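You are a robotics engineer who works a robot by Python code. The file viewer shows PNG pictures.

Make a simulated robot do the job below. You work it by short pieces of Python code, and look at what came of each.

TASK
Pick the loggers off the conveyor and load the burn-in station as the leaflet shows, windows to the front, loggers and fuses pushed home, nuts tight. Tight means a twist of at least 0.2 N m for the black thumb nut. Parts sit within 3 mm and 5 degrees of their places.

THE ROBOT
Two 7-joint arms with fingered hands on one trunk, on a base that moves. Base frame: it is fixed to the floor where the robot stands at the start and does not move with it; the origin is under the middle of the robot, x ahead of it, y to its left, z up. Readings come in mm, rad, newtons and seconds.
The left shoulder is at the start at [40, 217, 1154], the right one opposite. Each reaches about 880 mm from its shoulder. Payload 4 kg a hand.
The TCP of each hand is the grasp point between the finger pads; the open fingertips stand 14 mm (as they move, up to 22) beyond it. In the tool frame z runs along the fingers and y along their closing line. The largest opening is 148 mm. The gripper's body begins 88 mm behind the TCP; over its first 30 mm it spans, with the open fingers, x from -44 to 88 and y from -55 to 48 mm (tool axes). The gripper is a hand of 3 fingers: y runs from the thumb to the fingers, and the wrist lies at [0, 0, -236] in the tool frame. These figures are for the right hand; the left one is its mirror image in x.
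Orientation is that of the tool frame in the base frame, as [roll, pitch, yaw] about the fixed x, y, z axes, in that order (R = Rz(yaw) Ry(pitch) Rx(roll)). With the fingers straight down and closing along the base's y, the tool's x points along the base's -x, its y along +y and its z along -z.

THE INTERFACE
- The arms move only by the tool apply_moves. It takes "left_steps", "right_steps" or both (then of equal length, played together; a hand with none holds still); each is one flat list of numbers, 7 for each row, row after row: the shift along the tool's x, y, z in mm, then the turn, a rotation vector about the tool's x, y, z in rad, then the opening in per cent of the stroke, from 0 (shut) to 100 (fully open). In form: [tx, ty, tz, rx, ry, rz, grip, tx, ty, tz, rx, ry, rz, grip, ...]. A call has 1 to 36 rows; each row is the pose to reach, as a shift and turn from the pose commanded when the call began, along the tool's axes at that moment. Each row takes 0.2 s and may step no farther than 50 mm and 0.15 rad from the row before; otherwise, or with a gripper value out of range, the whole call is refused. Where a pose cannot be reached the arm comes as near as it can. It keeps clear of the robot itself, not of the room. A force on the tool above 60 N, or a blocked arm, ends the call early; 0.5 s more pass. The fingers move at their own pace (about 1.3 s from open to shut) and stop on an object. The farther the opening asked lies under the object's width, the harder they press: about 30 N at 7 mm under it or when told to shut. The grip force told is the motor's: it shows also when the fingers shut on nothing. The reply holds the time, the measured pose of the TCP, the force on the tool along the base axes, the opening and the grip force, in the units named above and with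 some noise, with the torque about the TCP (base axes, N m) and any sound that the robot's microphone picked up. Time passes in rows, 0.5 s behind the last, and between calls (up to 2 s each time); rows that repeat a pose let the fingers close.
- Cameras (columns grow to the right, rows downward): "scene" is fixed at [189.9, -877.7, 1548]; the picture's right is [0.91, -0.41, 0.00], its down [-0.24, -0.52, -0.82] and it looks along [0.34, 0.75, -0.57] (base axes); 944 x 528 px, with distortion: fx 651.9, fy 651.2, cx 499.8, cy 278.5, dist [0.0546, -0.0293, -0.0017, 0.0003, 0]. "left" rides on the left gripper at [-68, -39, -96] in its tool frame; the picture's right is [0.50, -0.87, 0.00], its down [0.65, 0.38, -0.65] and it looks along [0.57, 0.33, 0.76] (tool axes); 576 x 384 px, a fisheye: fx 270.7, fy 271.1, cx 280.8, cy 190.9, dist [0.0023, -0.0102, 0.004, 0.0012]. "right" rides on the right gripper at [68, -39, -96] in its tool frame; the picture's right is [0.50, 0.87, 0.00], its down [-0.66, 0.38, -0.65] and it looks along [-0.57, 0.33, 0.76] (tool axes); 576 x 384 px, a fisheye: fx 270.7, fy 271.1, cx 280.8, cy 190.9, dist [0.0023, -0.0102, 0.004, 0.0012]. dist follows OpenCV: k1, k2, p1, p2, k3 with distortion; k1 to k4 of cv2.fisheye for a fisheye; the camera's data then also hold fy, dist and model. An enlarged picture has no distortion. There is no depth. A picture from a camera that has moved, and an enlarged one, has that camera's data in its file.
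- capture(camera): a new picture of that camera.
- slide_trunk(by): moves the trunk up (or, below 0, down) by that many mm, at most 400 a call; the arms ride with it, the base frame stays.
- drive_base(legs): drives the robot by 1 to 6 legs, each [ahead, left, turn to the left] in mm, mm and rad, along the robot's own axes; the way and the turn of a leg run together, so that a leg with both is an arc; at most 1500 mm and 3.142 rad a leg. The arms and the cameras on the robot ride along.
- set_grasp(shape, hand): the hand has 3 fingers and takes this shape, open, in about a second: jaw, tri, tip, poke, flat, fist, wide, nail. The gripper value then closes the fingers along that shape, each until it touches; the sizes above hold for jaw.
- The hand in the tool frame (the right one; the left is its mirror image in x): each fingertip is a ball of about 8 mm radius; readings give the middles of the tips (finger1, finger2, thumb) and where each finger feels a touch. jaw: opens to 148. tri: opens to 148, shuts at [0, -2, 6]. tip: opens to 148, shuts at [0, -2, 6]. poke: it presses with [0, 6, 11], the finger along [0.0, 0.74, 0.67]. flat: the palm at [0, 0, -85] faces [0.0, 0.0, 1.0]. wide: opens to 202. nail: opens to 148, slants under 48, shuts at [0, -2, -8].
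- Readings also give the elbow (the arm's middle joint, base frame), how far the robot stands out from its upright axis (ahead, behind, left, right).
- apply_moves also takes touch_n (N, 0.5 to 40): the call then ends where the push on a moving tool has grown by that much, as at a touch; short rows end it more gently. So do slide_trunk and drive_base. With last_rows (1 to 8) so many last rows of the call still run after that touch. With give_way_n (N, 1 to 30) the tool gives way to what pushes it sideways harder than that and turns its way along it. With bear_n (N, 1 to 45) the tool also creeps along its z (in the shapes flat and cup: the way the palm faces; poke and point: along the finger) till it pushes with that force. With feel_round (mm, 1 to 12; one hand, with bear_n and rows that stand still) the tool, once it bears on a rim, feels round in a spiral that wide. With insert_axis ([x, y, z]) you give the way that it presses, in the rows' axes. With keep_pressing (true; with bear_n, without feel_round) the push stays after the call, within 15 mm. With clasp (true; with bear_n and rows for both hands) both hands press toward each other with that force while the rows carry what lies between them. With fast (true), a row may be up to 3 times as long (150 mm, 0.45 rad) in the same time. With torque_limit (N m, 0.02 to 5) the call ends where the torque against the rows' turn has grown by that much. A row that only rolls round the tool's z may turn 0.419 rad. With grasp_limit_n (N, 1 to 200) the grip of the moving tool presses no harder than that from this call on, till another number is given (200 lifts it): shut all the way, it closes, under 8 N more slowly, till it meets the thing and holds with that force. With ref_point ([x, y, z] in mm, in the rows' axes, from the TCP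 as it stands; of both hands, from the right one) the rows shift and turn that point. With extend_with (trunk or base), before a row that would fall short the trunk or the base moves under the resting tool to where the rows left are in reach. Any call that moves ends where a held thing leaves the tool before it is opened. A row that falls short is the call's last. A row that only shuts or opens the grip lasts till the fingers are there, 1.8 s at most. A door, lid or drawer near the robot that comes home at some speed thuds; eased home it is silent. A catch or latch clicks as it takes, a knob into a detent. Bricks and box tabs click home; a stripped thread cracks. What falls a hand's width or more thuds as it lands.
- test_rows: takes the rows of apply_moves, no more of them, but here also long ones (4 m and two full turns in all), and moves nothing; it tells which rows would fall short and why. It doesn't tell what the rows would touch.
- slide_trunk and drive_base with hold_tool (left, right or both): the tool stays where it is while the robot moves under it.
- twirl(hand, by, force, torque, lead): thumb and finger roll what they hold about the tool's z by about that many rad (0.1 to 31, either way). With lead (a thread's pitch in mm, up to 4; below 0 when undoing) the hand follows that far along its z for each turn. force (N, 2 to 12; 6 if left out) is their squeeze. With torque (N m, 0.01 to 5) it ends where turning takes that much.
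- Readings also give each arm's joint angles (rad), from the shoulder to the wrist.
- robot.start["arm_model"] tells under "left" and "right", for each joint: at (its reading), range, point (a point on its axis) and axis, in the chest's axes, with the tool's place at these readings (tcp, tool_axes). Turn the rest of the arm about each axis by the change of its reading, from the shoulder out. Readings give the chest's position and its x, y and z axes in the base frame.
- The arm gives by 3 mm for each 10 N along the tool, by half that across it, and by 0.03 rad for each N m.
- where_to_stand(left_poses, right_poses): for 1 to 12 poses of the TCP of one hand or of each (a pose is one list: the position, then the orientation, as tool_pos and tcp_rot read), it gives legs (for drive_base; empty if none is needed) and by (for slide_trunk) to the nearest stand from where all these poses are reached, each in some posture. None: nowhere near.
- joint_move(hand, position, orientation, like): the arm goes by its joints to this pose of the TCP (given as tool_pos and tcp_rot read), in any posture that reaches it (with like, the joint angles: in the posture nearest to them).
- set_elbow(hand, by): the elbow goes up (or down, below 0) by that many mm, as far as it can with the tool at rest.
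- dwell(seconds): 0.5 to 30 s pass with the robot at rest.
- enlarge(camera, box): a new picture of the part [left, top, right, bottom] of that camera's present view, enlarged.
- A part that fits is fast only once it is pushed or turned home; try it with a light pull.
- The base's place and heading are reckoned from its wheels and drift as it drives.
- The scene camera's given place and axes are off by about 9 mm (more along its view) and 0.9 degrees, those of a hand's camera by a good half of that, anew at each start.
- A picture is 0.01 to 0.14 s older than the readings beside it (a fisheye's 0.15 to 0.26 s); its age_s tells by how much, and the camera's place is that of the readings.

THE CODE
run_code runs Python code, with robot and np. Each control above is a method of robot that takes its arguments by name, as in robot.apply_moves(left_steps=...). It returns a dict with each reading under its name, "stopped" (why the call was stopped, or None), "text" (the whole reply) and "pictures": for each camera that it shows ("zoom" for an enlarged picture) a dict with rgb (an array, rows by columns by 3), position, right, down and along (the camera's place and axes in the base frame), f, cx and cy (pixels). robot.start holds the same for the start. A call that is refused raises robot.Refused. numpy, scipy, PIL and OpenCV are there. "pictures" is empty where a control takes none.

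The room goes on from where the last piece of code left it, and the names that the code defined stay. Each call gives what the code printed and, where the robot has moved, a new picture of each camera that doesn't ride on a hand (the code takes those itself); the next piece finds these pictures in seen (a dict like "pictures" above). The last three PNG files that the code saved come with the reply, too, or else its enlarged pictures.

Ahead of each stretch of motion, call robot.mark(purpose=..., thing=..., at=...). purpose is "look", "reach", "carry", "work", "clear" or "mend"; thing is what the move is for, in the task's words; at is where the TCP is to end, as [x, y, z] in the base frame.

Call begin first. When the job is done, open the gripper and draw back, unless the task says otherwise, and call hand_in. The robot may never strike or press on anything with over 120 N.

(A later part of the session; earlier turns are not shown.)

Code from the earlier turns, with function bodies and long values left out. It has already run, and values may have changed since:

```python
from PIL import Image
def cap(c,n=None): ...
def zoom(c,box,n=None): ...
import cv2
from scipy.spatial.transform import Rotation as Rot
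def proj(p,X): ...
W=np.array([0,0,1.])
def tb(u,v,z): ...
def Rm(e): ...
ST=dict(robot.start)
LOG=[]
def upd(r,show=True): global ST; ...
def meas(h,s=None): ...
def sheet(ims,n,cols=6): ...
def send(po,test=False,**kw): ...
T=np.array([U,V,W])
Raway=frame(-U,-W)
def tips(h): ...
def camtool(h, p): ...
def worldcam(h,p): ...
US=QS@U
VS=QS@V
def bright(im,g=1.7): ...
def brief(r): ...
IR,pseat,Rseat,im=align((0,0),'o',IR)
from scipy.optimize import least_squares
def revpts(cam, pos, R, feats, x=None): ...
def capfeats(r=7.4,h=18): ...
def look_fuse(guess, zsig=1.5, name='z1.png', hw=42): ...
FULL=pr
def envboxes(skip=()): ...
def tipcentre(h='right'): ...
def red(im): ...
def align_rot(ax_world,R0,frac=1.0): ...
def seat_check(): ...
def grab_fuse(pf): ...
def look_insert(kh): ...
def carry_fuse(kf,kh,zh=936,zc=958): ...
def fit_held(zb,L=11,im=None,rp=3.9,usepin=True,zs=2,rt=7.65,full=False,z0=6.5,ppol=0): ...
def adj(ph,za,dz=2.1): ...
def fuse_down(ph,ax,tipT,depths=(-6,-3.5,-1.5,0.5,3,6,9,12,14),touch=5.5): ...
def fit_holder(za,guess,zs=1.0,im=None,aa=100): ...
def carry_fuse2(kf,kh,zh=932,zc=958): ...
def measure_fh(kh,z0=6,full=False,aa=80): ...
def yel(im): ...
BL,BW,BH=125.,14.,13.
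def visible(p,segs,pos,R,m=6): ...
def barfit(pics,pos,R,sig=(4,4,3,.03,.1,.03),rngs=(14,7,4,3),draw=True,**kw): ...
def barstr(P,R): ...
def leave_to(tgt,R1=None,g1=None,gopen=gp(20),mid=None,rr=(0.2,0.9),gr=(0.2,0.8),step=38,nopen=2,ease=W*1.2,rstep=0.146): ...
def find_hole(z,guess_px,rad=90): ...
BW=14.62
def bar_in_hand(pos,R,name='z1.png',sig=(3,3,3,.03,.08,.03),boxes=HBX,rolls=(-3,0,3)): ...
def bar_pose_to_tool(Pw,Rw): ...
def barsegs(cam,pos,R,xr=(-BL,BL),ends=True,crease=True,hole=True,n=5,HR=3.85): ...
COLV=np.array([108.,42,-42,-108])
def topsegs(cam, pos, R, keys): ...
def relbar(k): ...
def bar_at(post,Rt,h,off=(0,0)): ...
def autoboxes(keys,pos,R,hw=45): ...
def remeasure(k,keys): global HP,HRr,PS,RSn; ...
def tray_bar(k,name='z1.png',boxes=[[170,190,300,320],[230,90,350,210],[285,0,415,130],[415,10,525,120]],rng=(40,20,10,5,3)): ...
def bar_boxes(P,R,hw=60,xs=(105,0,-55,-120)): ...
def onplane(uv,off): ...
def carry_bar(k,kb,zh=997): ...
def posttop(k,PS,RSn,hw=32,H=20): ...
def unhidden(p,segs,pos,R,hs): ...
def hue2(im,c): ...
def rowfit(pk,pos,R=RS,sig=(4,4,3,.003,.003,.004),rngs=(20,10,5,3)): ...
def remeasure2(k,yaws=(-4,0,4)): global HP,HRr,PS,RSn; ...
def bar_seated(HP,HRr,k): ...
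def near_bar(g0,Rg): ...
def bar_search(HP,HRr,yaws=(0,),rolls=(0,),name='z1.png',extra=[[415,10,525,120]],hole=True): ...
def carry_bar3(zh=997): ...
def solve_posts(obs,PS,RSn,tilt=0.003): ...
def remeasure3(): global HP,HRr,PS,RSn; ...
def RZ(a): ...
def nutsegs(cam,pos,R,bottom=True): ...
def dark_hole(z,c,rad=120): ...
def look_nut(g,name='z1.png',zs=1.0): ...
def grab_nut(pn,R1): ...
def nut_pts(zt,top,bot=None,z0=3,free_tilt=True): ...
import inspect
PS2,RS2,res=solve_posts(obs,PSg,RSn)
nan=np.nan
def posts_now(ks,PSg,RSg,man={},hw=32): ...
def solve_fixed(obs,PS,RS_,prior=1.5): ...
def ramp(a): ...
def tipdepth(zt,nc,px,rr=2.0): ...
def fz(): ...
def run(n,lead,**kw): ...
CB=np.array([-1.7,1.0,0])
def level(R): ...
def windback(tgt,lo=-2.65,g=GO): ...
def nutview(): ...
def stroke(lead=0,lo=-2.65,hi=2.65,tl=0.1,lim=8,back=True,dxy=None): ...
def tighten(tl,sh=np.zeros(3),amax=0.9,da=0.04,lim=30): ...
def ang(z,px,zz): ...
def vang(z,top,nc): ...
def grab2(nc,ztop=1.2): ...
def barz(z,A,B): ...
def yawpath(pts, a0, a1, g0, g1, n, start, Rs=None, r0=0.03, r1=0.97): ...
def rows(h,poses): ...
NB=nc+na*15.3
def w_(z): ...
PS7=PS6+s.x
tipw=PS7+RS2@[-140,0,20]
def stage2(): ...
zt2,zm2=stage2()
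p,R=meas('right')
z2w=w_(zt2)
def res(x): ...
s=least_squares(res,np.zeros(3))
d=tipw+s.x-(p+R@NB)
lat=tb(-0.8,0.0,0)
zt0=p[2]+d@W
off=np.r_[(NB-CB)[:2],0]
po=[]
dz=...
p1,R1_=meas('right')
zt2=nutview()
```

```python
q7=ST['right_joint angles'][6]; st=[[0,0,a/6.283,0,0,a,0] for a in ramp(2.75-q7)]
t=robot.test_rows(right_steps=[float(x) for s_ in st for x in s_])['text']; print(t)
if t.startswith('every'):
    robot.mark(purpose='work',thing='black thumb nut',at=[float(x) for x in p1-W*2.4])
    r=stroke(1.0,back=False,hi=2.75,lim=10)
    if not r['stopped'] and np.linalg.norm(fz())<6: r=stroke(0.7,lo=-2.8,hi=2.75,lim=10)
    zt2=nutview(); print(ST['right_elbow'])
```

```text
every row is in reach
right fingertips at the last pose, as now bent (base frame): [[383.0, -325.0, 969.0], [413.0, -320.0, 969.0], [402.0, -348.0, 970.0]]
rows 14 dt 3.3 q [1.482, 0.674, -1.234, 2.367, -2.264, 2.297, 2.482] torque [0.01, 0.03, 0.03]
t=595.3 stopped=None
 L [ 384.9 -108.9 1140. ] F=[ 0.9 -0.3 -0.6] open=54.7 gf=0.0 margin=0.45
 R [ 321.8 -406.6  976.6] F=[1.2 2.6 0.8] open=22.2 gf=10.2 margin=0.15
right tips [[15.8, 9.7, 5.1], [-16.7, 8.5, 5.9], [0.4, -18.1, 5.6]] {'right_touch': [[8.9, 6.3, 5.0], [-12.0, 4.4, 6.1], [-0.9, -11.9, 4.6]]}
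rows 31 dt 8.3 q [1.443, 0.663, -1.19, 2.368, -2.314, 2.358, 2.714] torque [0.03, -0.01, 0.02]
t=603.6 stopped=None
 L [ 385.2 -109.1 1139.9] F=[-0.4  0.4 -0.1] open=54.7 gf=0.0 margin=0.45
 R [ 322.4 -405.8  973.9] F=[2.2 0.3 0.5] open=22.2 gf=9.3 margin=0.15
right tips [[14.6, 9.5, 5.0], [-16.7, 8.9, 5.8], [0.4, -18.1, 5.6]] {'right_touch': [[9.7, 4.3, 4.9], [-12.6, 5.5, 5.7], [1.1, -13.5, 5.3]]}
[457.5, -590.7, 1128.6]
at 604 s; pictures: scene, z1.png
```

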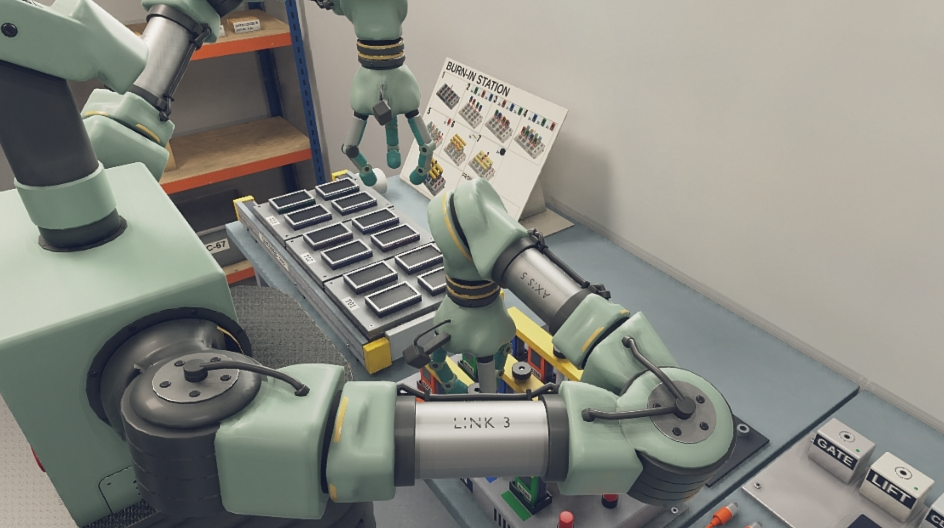

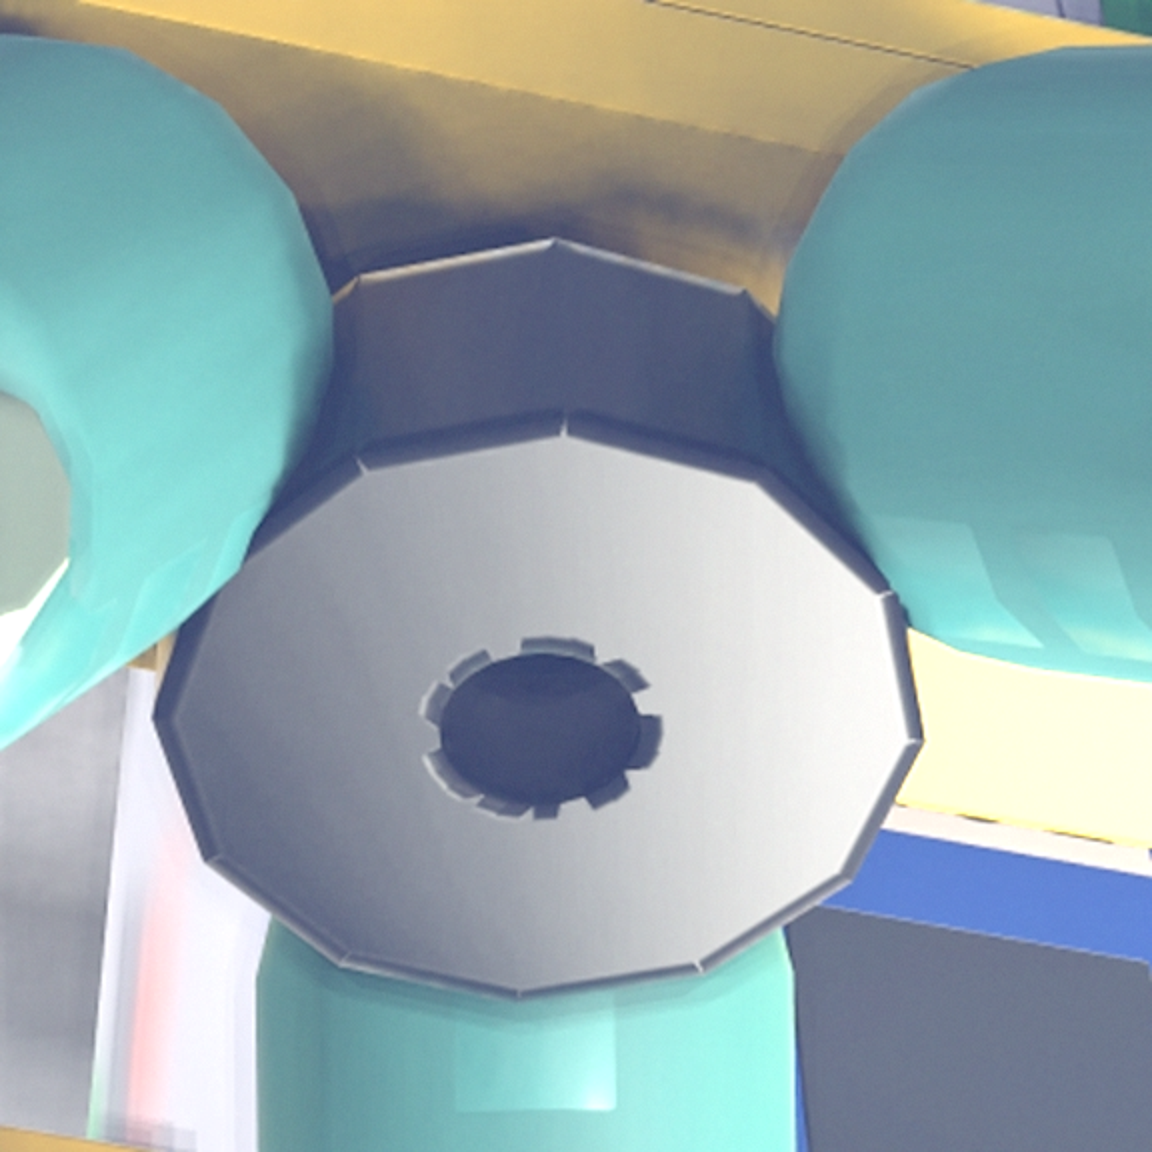

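```python
top=np.array([(360,460),(566,419),(763,472),(893,592),(923,741),(852,882),(704,973),(519,1000),(340,964),(207,861),(153,718),(nan,nan)])/2-.25
bot={0:np.array([358,277])/2-.25,1:np.array([556,238])/2-.25,2:np.array([745,290])/2-.25}
nc,na=nut_pts(zt2,top,bot); p,R=meas('right'); print(T@(p+R@nc))
barz(zt2,[(80,0),(835,155)],[(130,667),(1150,847)])
```

```text
nut top in tool [-3.12  0.27 -1.3 ] axis [ 0.8  -0.35] rms 1.0
[ 325.45 -406.44  975.22]
14 [-28.22 -28.17] nut at -12.79
16 [-28.72 -28.66] nut at -14.46
18 [-29.22 -29.16] nut at -16.12
at 604 s; pictures: none, as the robot has not moved
```

```python
r=stroke(0,lo=-2.8,hi=2.75,lim=10,dxy=tb(0.6,0,0.5))
for i in range(2):
    if not r['stopped'] and np.linalg.norm(fz())<6: r=stroke(0,lo=-2.8,hi=2.75,lim=10)
zt2=nutview()
```

```text
rows 32 dt 8.6 q [1.443, 0.665, -1.189, 2.367, -2.318, 2.361, 2.745] torque [-0.02, 0.01, 0.03]
t=612.2 stopped=None
 L [ 385.  -109.1 1140.1] F=[-0.5 -0.9 -0.3] open=54.7 gf=0.0 margin=0.45
 R [ 324.4 -405.8  974.2] F=[ 2.3  0.8 -0.2] open=19.4 gf=9.8 margin=0.15
right tips [[15.6, 8.7, 5.9], [-16.0, 9.5, 5.3], [-0.2, -18.3, 5.8]] {'right_touch': [[10.3, 5.8, 6.1], [-10.4, 6.5, 5.9], [-0.1, -12.2, 5.3]]}
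rows 32 dt 8.7 q [1.463, 0.667, -1.208, 2.365, -2.286, 2.332, 2.772] torque [0.05, -0.03, 0.04]
t=620.9 stopped=None
 L [ 385.1 -109.  1140. ] F=[-0.6 -0.5 -0.2] open=54.7 gf=0.1 margin=0.45
 R [ 322.3 -407.   974.3] F=[ 1.3  1.  -0.6] open=20.7 gf=9.6 margin=0.15
right tips [[15.6, 8.7, 5.9], [-16.4, 9.8, 5.5], [-0.9, -18.1, 5.6]] {'right_touch': [[10.4, 5.1, 5.8], [-13.8, 5.6, 6.7], [0.6, -12.1, 4.0]]}
rows 32 dt 7.9 q [1.567, 0.695, -1.346, 2.367, -2.168, 2.15, 1.943] torque [0.02, 0.0, 0.05]
t=628.8 stopped=stopped in row 31 (right hand): the torque grew by the amount asked; the commanded pose is now the measured one
 L [ 383.6 -111.7 1141.4] F=[0.6 0.2 0.4] open=54.7 gf=0.0 margin=0.45
 R [ 322.1 -409.6  974.8] F=[-2.  -3.8 -0.1] open=21.8 gf=10.2 margin=0.15
right tips [[14.0, 6.1, 4.8], [-17.0, 8.6, 5.1], [-0.2, -17.3, 5.2]] {'right_touch': [[9.4, 4.7, 4.5], [-12.7, 5.7, 4.8], [-1.8, -11.8, 4.5]]}
at 629 s; pictures: scene, z1.png
```

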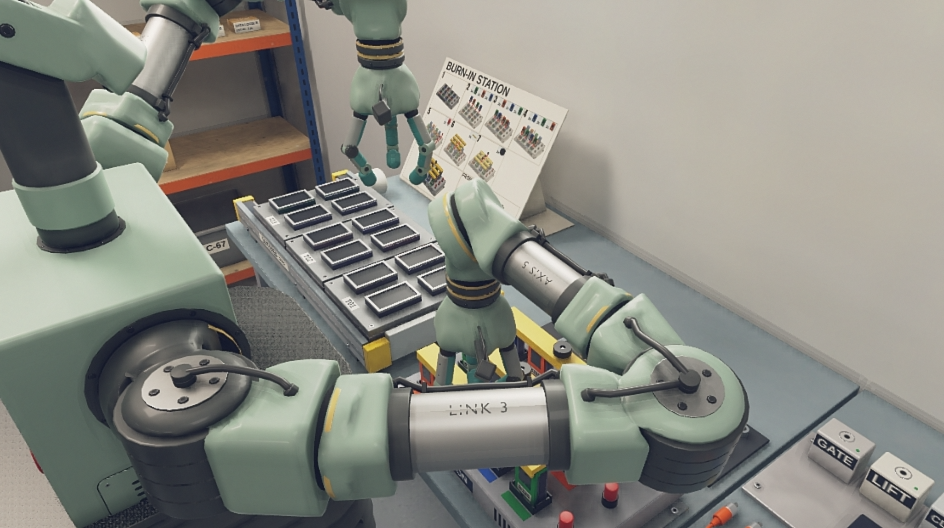

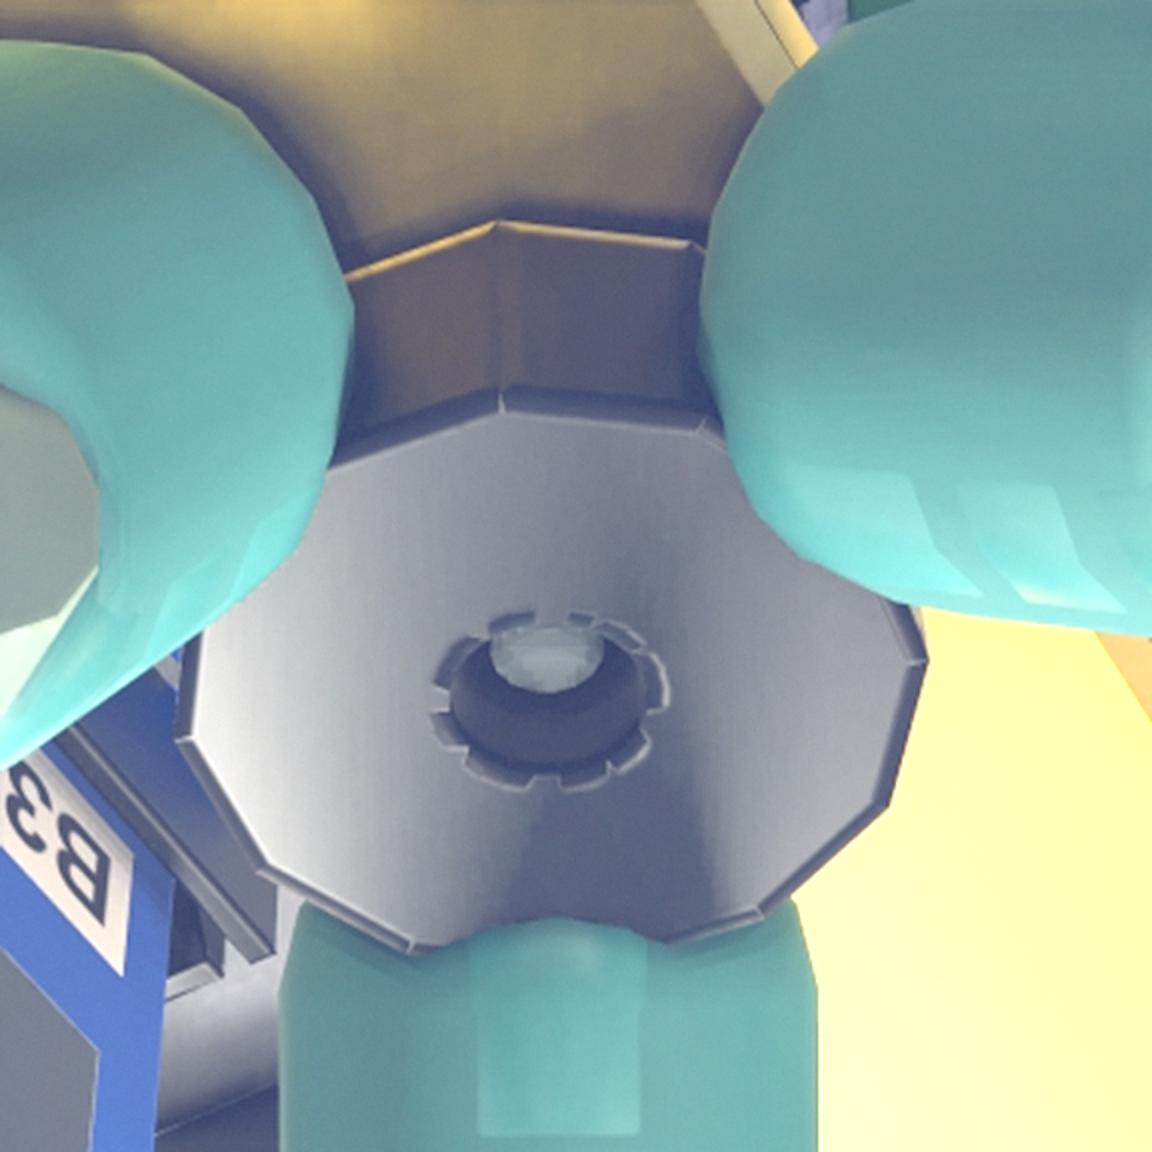

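```python
r=tighten(0.23,tb(0.7,1.8,-0.2),amax=0.8); zt3=nutview()
r_=cap('right'); Image.fromarray(bright(r_['rgb'],1.4)).resize((1152,768)).save('r.png')
```

```text
t=632.9 stopped=stopped in row 13 (right hand): the torque grew by the amount asked; the commanded pose is now the measured one
 L [ 384.6 -109.8 1140.8] F=[ 0.   0.6 -0.3] open=54.7 gf=0.1 margin=0.45
 R [ 321.3 -408.1  973.6] F=[-1.5 -4.5  0.7] open=22.7 gf=29.7 margin=0.15
  >> heard: pop
right tips [[13.3, 7.0, 3.6], [-17.0, 8.6, 5.1], [0.3, -15.6, 3.5]] {'right_touch': [[8.7, 5.2, 3.5], [-12.7, 6.7, 5.1], [-1.3, -11.6, 4.0]]}
turned 0.32799999999999985 q7 2.238 torque [0.06, 0.01, 0.31] force [-0.5, -4.7, 0.7]
at 633 s; pictures: scene, z1.png, r.png
```

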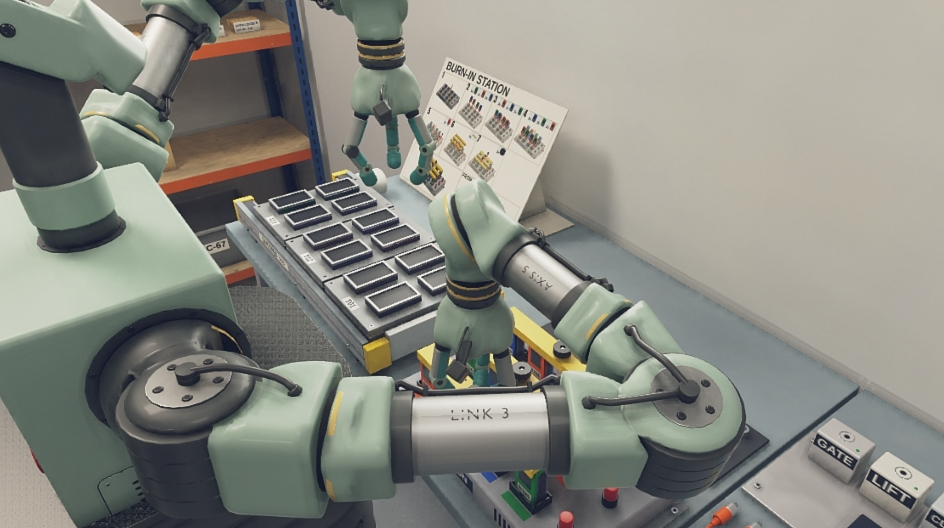

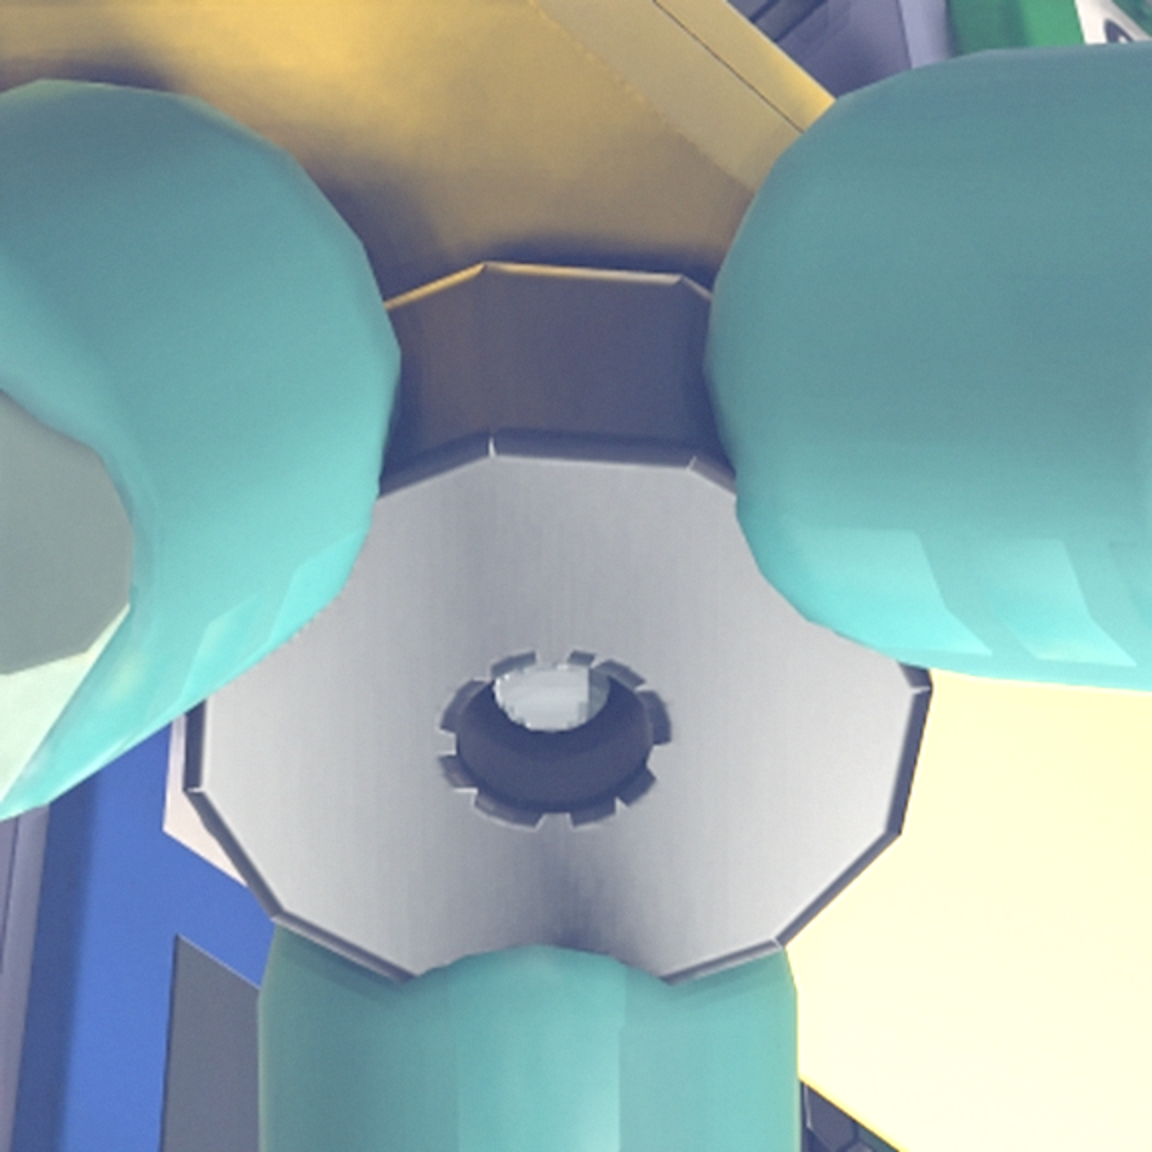

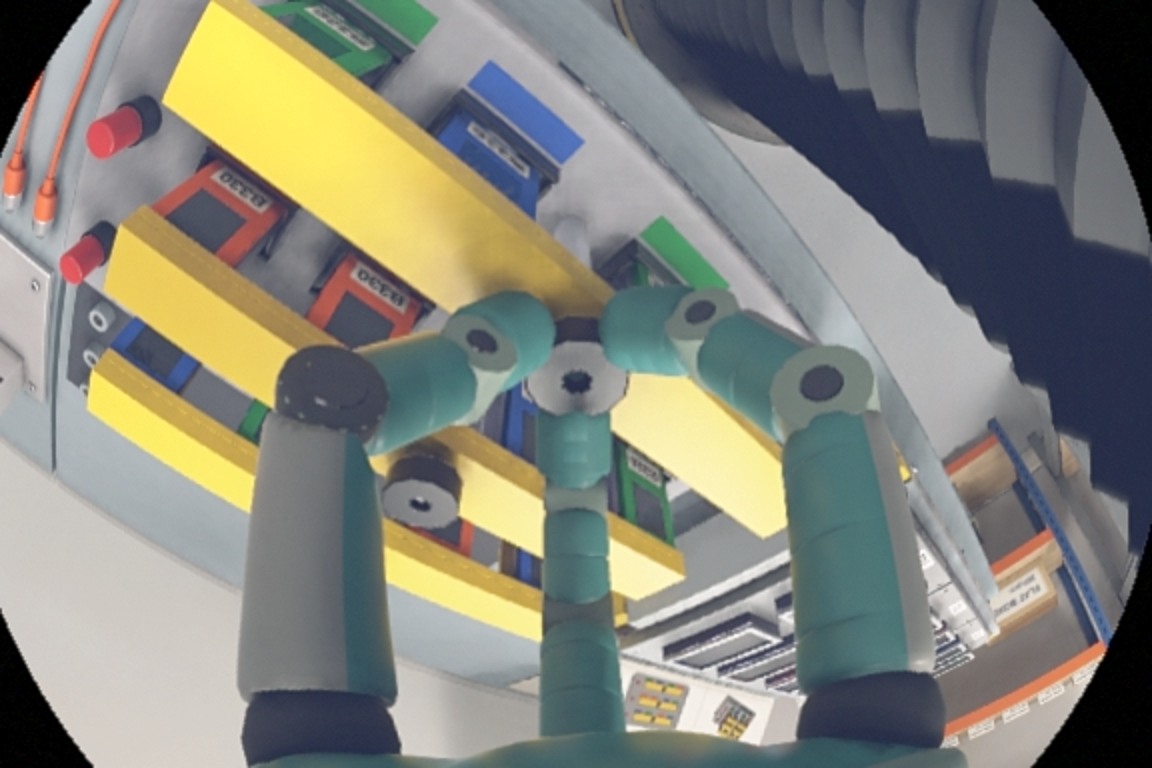

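```python
for l in LOG:
    h=[x for x in l['text'].split('\n') if 'heard' in x]
    if h: print(l['time_s'],h)
print(LOG[-1]['text'])
a=zoom('right',[100,-10,230,70]) if False else zoom('right',[110,0,230,80]); b=zoom('right',[200,20,310,130]); c=zoom('right',[280,90,400,200])
sheet([bright(x['rgb'],1.7) for x in(a,b,c)],'z2.png',3)
zs=zoom('scene',[400,400,680,528]); Image.fromarray(bright(zs['rgb'],1.5)).save('z1.png')
```

```text
46.8 ['heard: snap']
47.9 ['heard: pop']
50.5 ['heard: snap']
77.0 ['heard: snap']
107.8 ['heard: snap']
133.7 ['heard: snap']
158.2 ['heard: snap']
182.8 ['heard: snap']
208.1 ['heard: snap']
232.2 ['heard: snap']
256.9 ['heard: snap']
282.4 ['heard: snap']
308.1 ['heard: snap']
334.5 ['heard: snap']
353.2 ['heard: snap']
366.1 ['heard: snap']
378.0 ['heard: snap']
632.9 ['heard: pop']
time_s: 632.9
left_tool_pos: [399.0, -28.1, 1140.8]
left_tcp_rot: [-3.141, 0.005, 1.781]
left_ft_force: [-0.1, 0.6, -0.3]
left_ft_torque: [0.03, 0.01, 0.01]
left_opening: 54.7
left_gripper_force: 0.1
left_shape: jaw
left_fingertips: [[-30.3, 16.9, 5.8], [30.0, 17.1, 6.1], [0.5, -35.4, 5.9]]
left_joint angles: [2.334, 0.583, -1.883, 1.883, -1.518, 1.84, -2.553]
left_elbow: [214.4, 186.3, 1373.6]
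right_tool_pos: [398.6, -333.0, 973.6]
right_tcp_rot: [-3.138, 0.001, -2.681]
right_ft_force: [-0.5, -4.7, 0.7]
right_ft_torque: [0.06, 0.01, 0.31]
right_opening: 22.7
right_gripper_force: 29.7
right_shape: tip
right_fingertips: [[13.3, 7.0, 3.6], [-17.0, 8.6, 5.1], [0.3, -15.6, 3.5]]
right_touch: [[8.7, 5.2, 3.5], [-12.7, 6.7, 5.1], [-1.3, -11.6, 4.0]]
right_joint angles: [1.525, 0.689, -1.297, 2.368, -2.206, 2.211, 2.238]
right_elbow: [454.9, -598.8, 1152.7]
right joints allow a turn about the tool's z of: [1.222, -5.411]
trunk travel left (down, up): [-329.0, 177.0]
robot x, y, heading: [31.1, -263.7, 0.221]
stands out: [470.0, 276.0, 463.0, 498.0]
chest position: [34.9, -257.7, 1158.0]
chest axes: [[0.9754, 0.2205, -0.004], [-0.2205, 0.9754, 0.0006], [0.0041, 0.0003, 1.0]]
heard: pop
stopped in row 13 (right hand): the torque grew by the amount asked; the commanded pose is now the measured one
at 633 s; pictures: z2.png, z1.png
```

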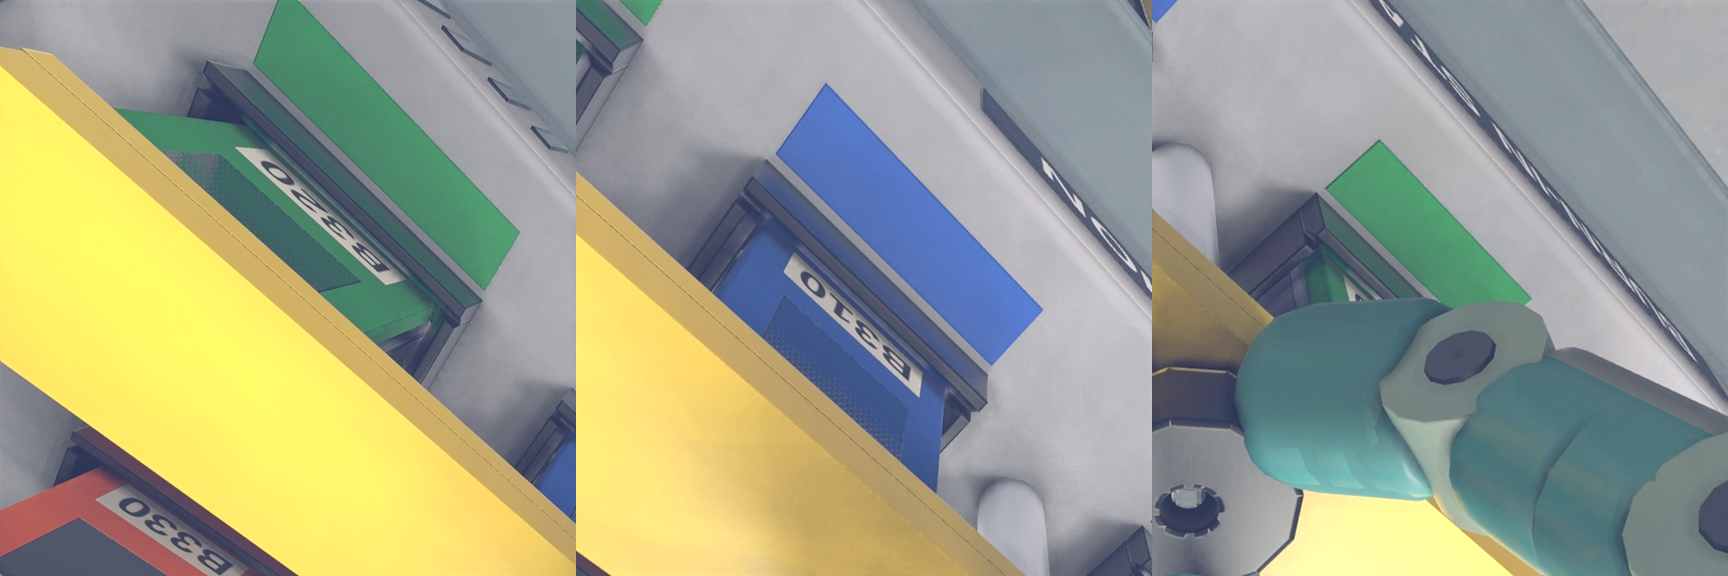

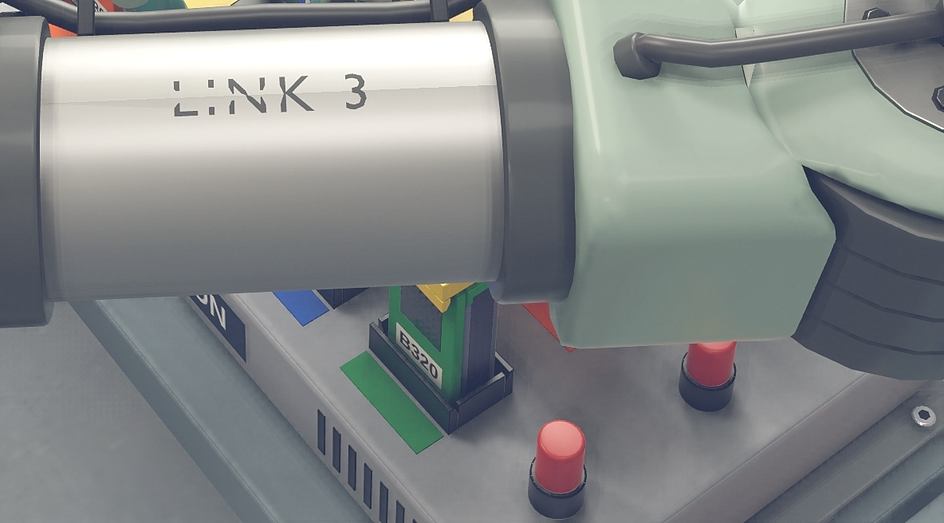

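```python
top=np.array([(492,441),(696,461),(nan,nan),(932,686),(900,835),(782,947),(nan,nan),(nan,nan),(271,920),(185,793),(nan,nan),(nan,nan)])/2-.25
nc3,na3=nut_pts(zt3,top,{0:np.array([486,262])/2-.25,1:np.array([683,274])/2-.25}); p,R=meas('right'); print(T@(p+R@nc3))
r_=cap('right'); fw=worldcam('right',r_); im=bright(fw['rgb'],1.3); big=cv2.resize(im,(1728,1152),interpolation=cv2.INTER_CUBIC)
PSx=p+R@nc3-W*23.2+RS2@[140,0,0]
for k in range(3):
    for su in(-14.5,14.5):
        X=np.array([PSx+RS2@[(k-2)*70+su,v,7.4] for v in np.arange(-125,126,4)])
        for x,y in proj(fw,X)*3+1: cv2.circle(big,(int(x),int(y)),2,(255,0,255),-1)
Image.fromarray(big).save('r.png')
print(COLV,BL,BW,BH,US,VS)
```

```text
nut top in tool [-4.17  1.49 -0.11] axis [ 0.97 -0.64] rms 1.3
[ 324.96 -405.61  973.71]
[ 108.   42.  -42. -108.] 125.0 14.62 13.0 [0.98 0.21 0.  ] [-0.21  0.98  0.  ]
at 633 s; pictures: r.png
```

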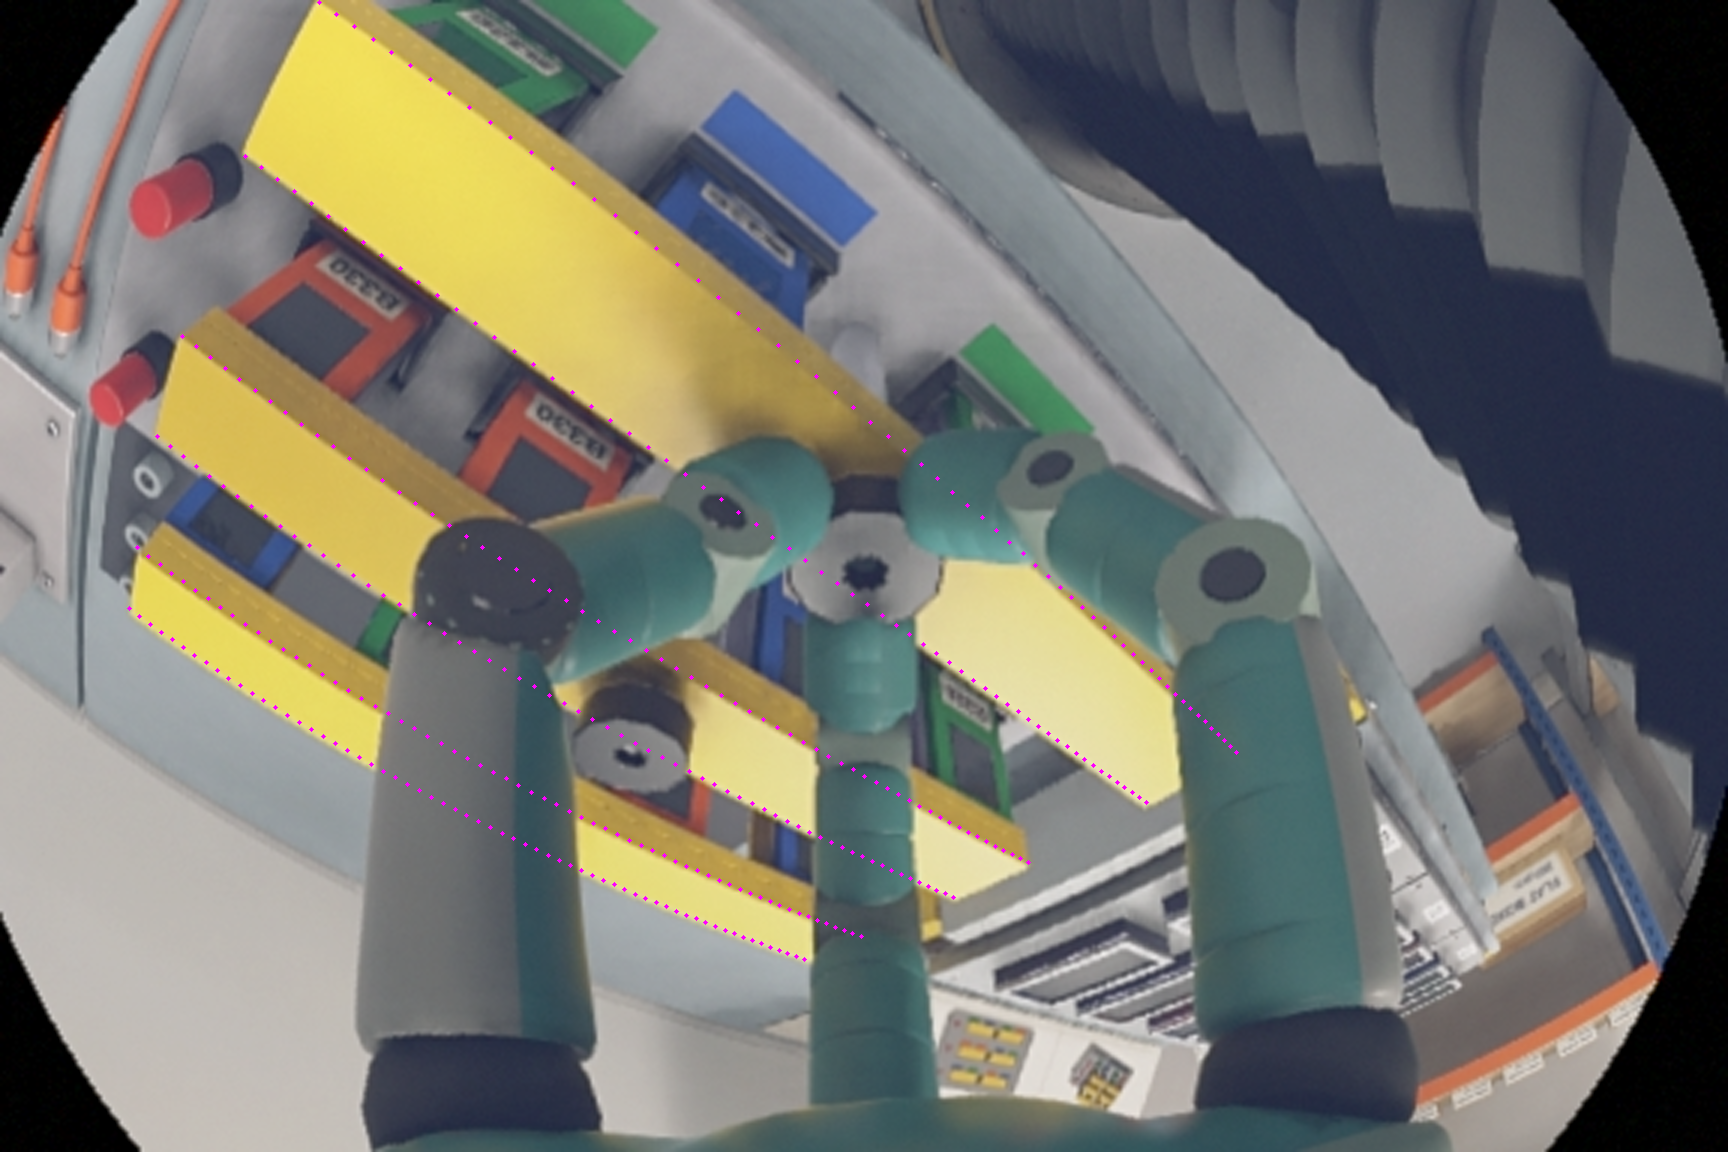

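```python
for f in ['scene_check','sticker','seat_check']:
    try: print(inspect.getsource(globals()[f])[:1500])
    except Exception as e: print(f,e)
def faceimg(z,k,v0,PSx,du=-10,res=8,vr=30,z0=-68,z1=8):
    vs=np.arange(vr,-vr,-1/res); zs=np.arange(z1,z0,-1/res); Vv,Zz_=np.meshgrid(vs,zs)
    X=PSx+np.c_[np.full(Vv.size,(k-2)*70+du),v0+Vv.ravel(),Zz_.ravel()]@RS2.T; px=proj(z,X).astype(np.float32)
    return cv2.remap(z['rgb'],px[:,0].reshape(Vv.shape),px[:,1].reshape(Vv.shape),cv2.INTER_CUBIC)
ims=[]
for k,j in((0,3),(0,2),(0,1),(1,3),(1,2),(1,0)):
    X=PSx+RS2@[(k-2)*70-10,COLV[j],-40]; c=proj(worldcam('right',dict(FULL)),X)[0]; c=np.clip(c,[50,50],[526,334]); z=worldcam('right',zoom('right',[c[0]-50,c[1]-50,c[0]+50,c[1]+50]))
    ims.append(bright(faceimg(z,k,COLV[j],PSx),1.6))
sheet(ims,'z2.png',3)
```

```text
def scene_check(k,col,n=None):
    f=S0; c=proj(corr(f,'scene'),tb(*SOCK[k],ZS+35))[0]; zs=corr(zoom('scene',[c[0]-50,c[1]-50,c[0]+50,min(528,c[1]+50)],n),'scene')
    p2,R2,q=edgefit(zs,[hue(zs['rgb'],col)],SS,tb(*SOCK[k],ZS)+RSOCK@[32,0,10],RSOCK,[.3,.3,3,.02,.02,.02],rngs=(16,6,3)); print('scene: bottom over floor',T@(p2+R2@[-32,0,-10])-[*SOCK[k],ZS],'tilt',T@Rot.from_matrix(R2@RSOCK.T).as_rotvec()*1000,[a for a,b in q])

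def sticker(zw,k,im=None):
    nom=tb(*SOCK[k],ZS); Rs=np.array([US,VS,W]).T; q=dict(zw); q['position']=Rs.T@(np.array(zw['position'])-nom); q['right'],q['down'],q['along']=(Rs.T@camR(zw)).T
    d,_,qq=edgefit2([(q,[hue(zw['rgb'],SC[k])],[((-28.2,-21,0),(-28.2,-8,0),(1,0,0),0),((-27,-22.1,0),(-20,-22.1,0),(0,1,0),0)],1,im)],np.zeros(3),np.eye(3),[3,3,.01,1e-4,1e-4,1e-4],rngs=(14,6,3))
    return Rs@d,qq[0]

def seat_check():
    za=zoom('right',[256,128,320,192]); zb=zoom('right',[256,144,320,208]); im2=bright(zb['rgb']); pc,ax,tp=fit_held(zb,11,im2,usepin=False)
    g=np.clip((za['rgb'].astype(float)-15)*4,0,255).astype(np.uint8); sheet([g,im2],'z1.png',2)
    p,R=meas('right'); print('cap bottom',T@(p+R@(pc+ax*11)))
at 633 s; pictures: z2.png
```

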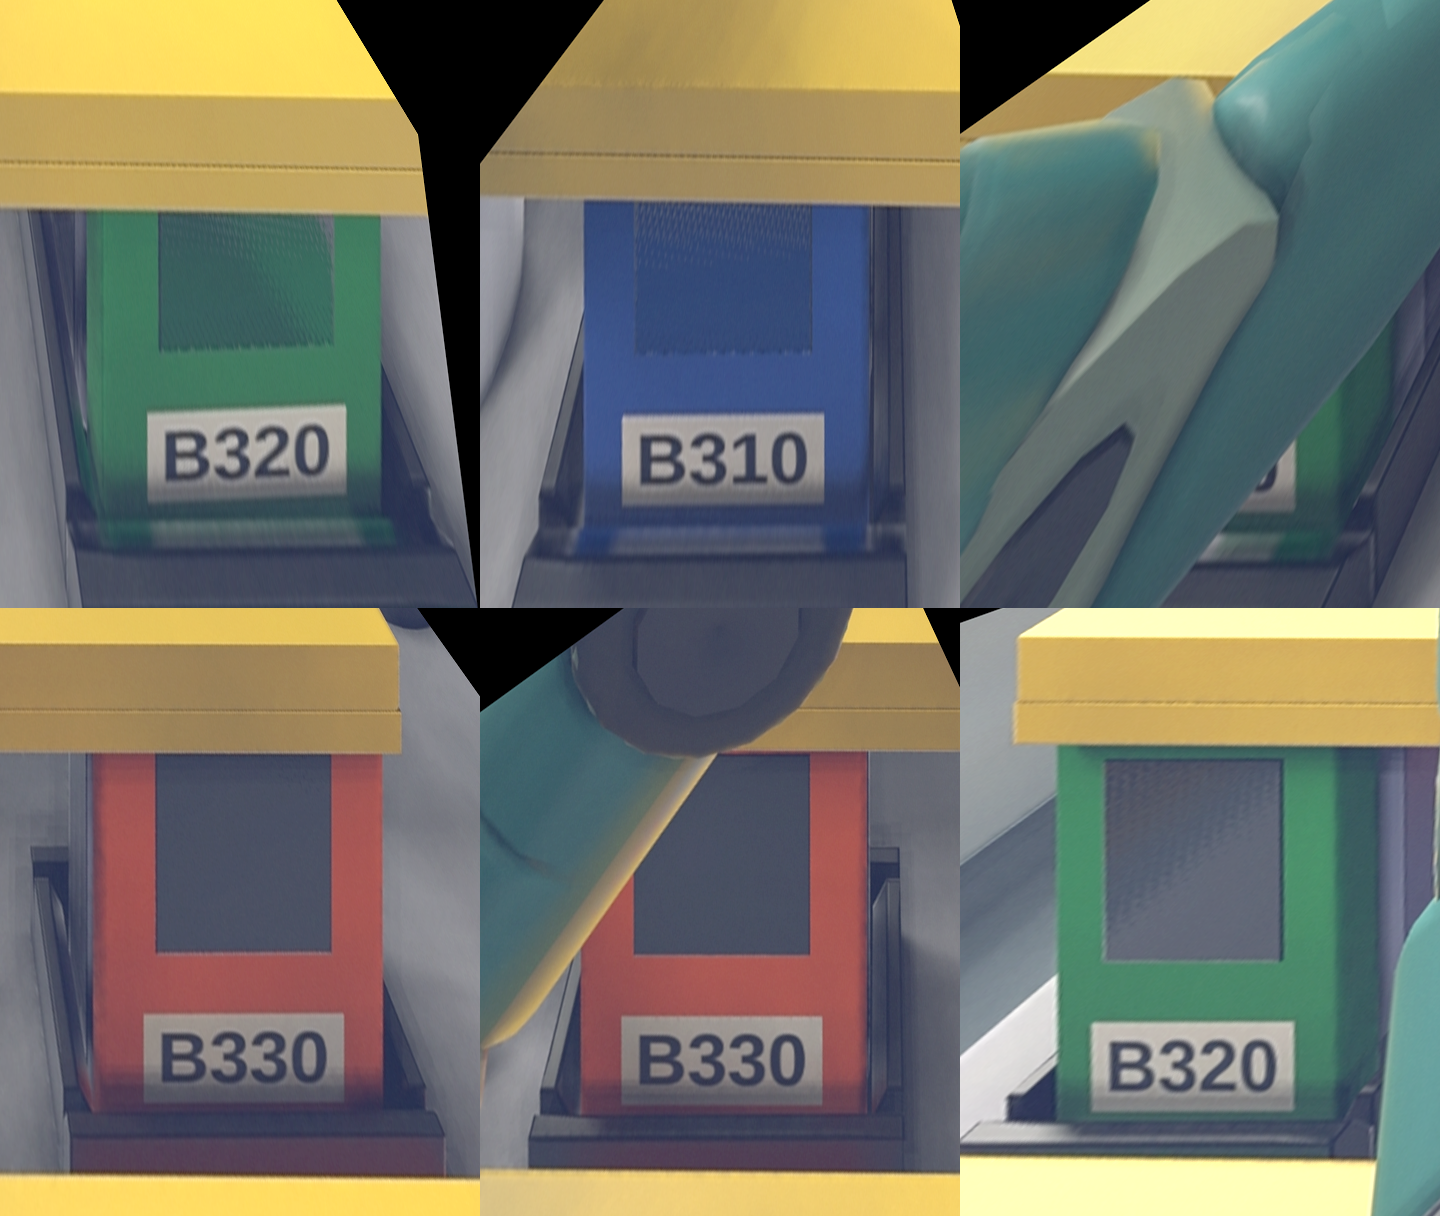

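```python
for l in LOG:
    if 43<l['time_s']<56 or 73<l['time_s']<81:
        print(l['time_s'],np.round(T@np.array(l['right_tool_pos']),1),np.round(T@np.array(l['right_ft_force']),1),l['right_ft_torque'],l['right_gripper_force'],[x for x in l['text'].split('\n') if 'heard' in x or 'stopped' in x or 'right_mean' in x])
```

```text
45.1 [ 455.3 -364.1  948.9] [-1.8  0.8  0. ] [0.01, 0.07, 0.02] 22.5 []
46.8 [ 454.5 -363.4  942.7] [-3.3 -1.5 13.8] [0.0, 0.01, 0.0] 22.0 ['heard: snap']
47.9 [ 455.5 -363.1  947.7] [-1.2 -0.  -0.8] [-0.01, 0.04, -0.02] 21.7 ['right_mean force: [-1.94, -0.37, -3.08]', 'heard: pop']
50.5 [ 455.1 -363.7  942.8] [-3.7 -1.2 15.7] [-0.02, -0.02, -0.02] 21.8 ['right_mean force: [-2.84, -2.65, 15.24]', 'heard: snap']
51.6 [ 455.1 -363.8  944.3] [-1.1 -0.6 -0.4] [0.03, -0.01, -0.07] 21.8 ['right_mean force: [-2.07, 0.05, 1.29]']
52.5 [ 454.9 -363.8  944.4] [-0.5 -0.3 -1. ] [0.0, -0.03, -0.05] 22.0 ['right_mean force: [-0.18, -0.17, -0.25]']
73.5 [ 449.6 -512.4  973.6] [-0.1  0.  -0.5] [0.02, 0.0, -0.04] 21.5 []
75.5 [ 455.6 -513.   947.6] [-2.6  0.1 -0.2] [-0.03, 0.1, 0.02] 21.5 []
77.0 [ 456.5 -512.3  939.1] [-6.3 -0.8 14.5] [-0.05, 0.11, 0.01] 21.9 ['heard: snap']
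77.6 [ 455.1 -512.6  939.8] [-4.9 -1.6 -0.6] [-0.01, 0.06, 0.03] 21.7 []
at 633 s; pictures: none, as the robot has not moved
```

```python
r=upd(robot.dwell(seconds=0.8),False); brief(r); print(ST['right_ft_torque'])
l=[x for x in LOG if abs(x['time_s']-308.1)<0.1][0]; print({k:l[k] for k in l if k.startswith('right')}); print(np.degrees(Rot.from_matrix(Rm(l['right_tcp_rot'])@Raway.T).as_rotvec()),T@np.array(l['right_tool_pos']), IR)
```

```text
t=633.6 stopped=None
 L [ 384.1 -110.  1141.2] F=[-0.1 -0.7  0.6] open=54.7 gf=0.1 margin=0.45
 R [ 321.  -408.3  973.6] F=[-3.2 -4.1  0.8] open=22.9 gf=30.2 margin=0.15
  >> left_mean force: [-0.12, 0.03, -0.05]
  >> right_mean force: [-1.27, -3.6, 0.63]
  >> heard: pop
[0.06, -0.03, 0.34]
{'right_tool_pos': [383.1, -296.2, 942.3], 'right_tcp_rot': [-3.1, 0.059, -1.342], 'right_ft_force': [-4.7, -1.2, 14.5], 'right_ft_torque': [0.01, -0.01, 0.04], 'right_opening': 21.4, 'right_gripper_force': 22.2, 'right_shape': 'jaw', 'right_fingertips': [[4.2, 6.2, 5.2], [-6.0, 5.9, 3.0], [0.0, -24.0, 5.0]], 'right_touch': [None, None, [0.0, -19.5, 4.2]], 'right_joint angles': [1.862, 1.354, -1.822, 2.3, -2.059, 1.789, 0.372], 'right_elbow': [234.7, -554.1, 1181.2], "right joints allow a turn about the tool's z of": [2.618, -3.316]}
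[ 3.82 -1.59  1.13] [ 313.72 -368.89  942.3 ] (array([ 0.15,  3.16, 27.52]), array([[-0.02, -1.  ,  0.08],
       [-0.01,  0.08,  1.  ],
       [-1.  ,  0.01, -0.02]]))
at 634 s; pictures: scene
```

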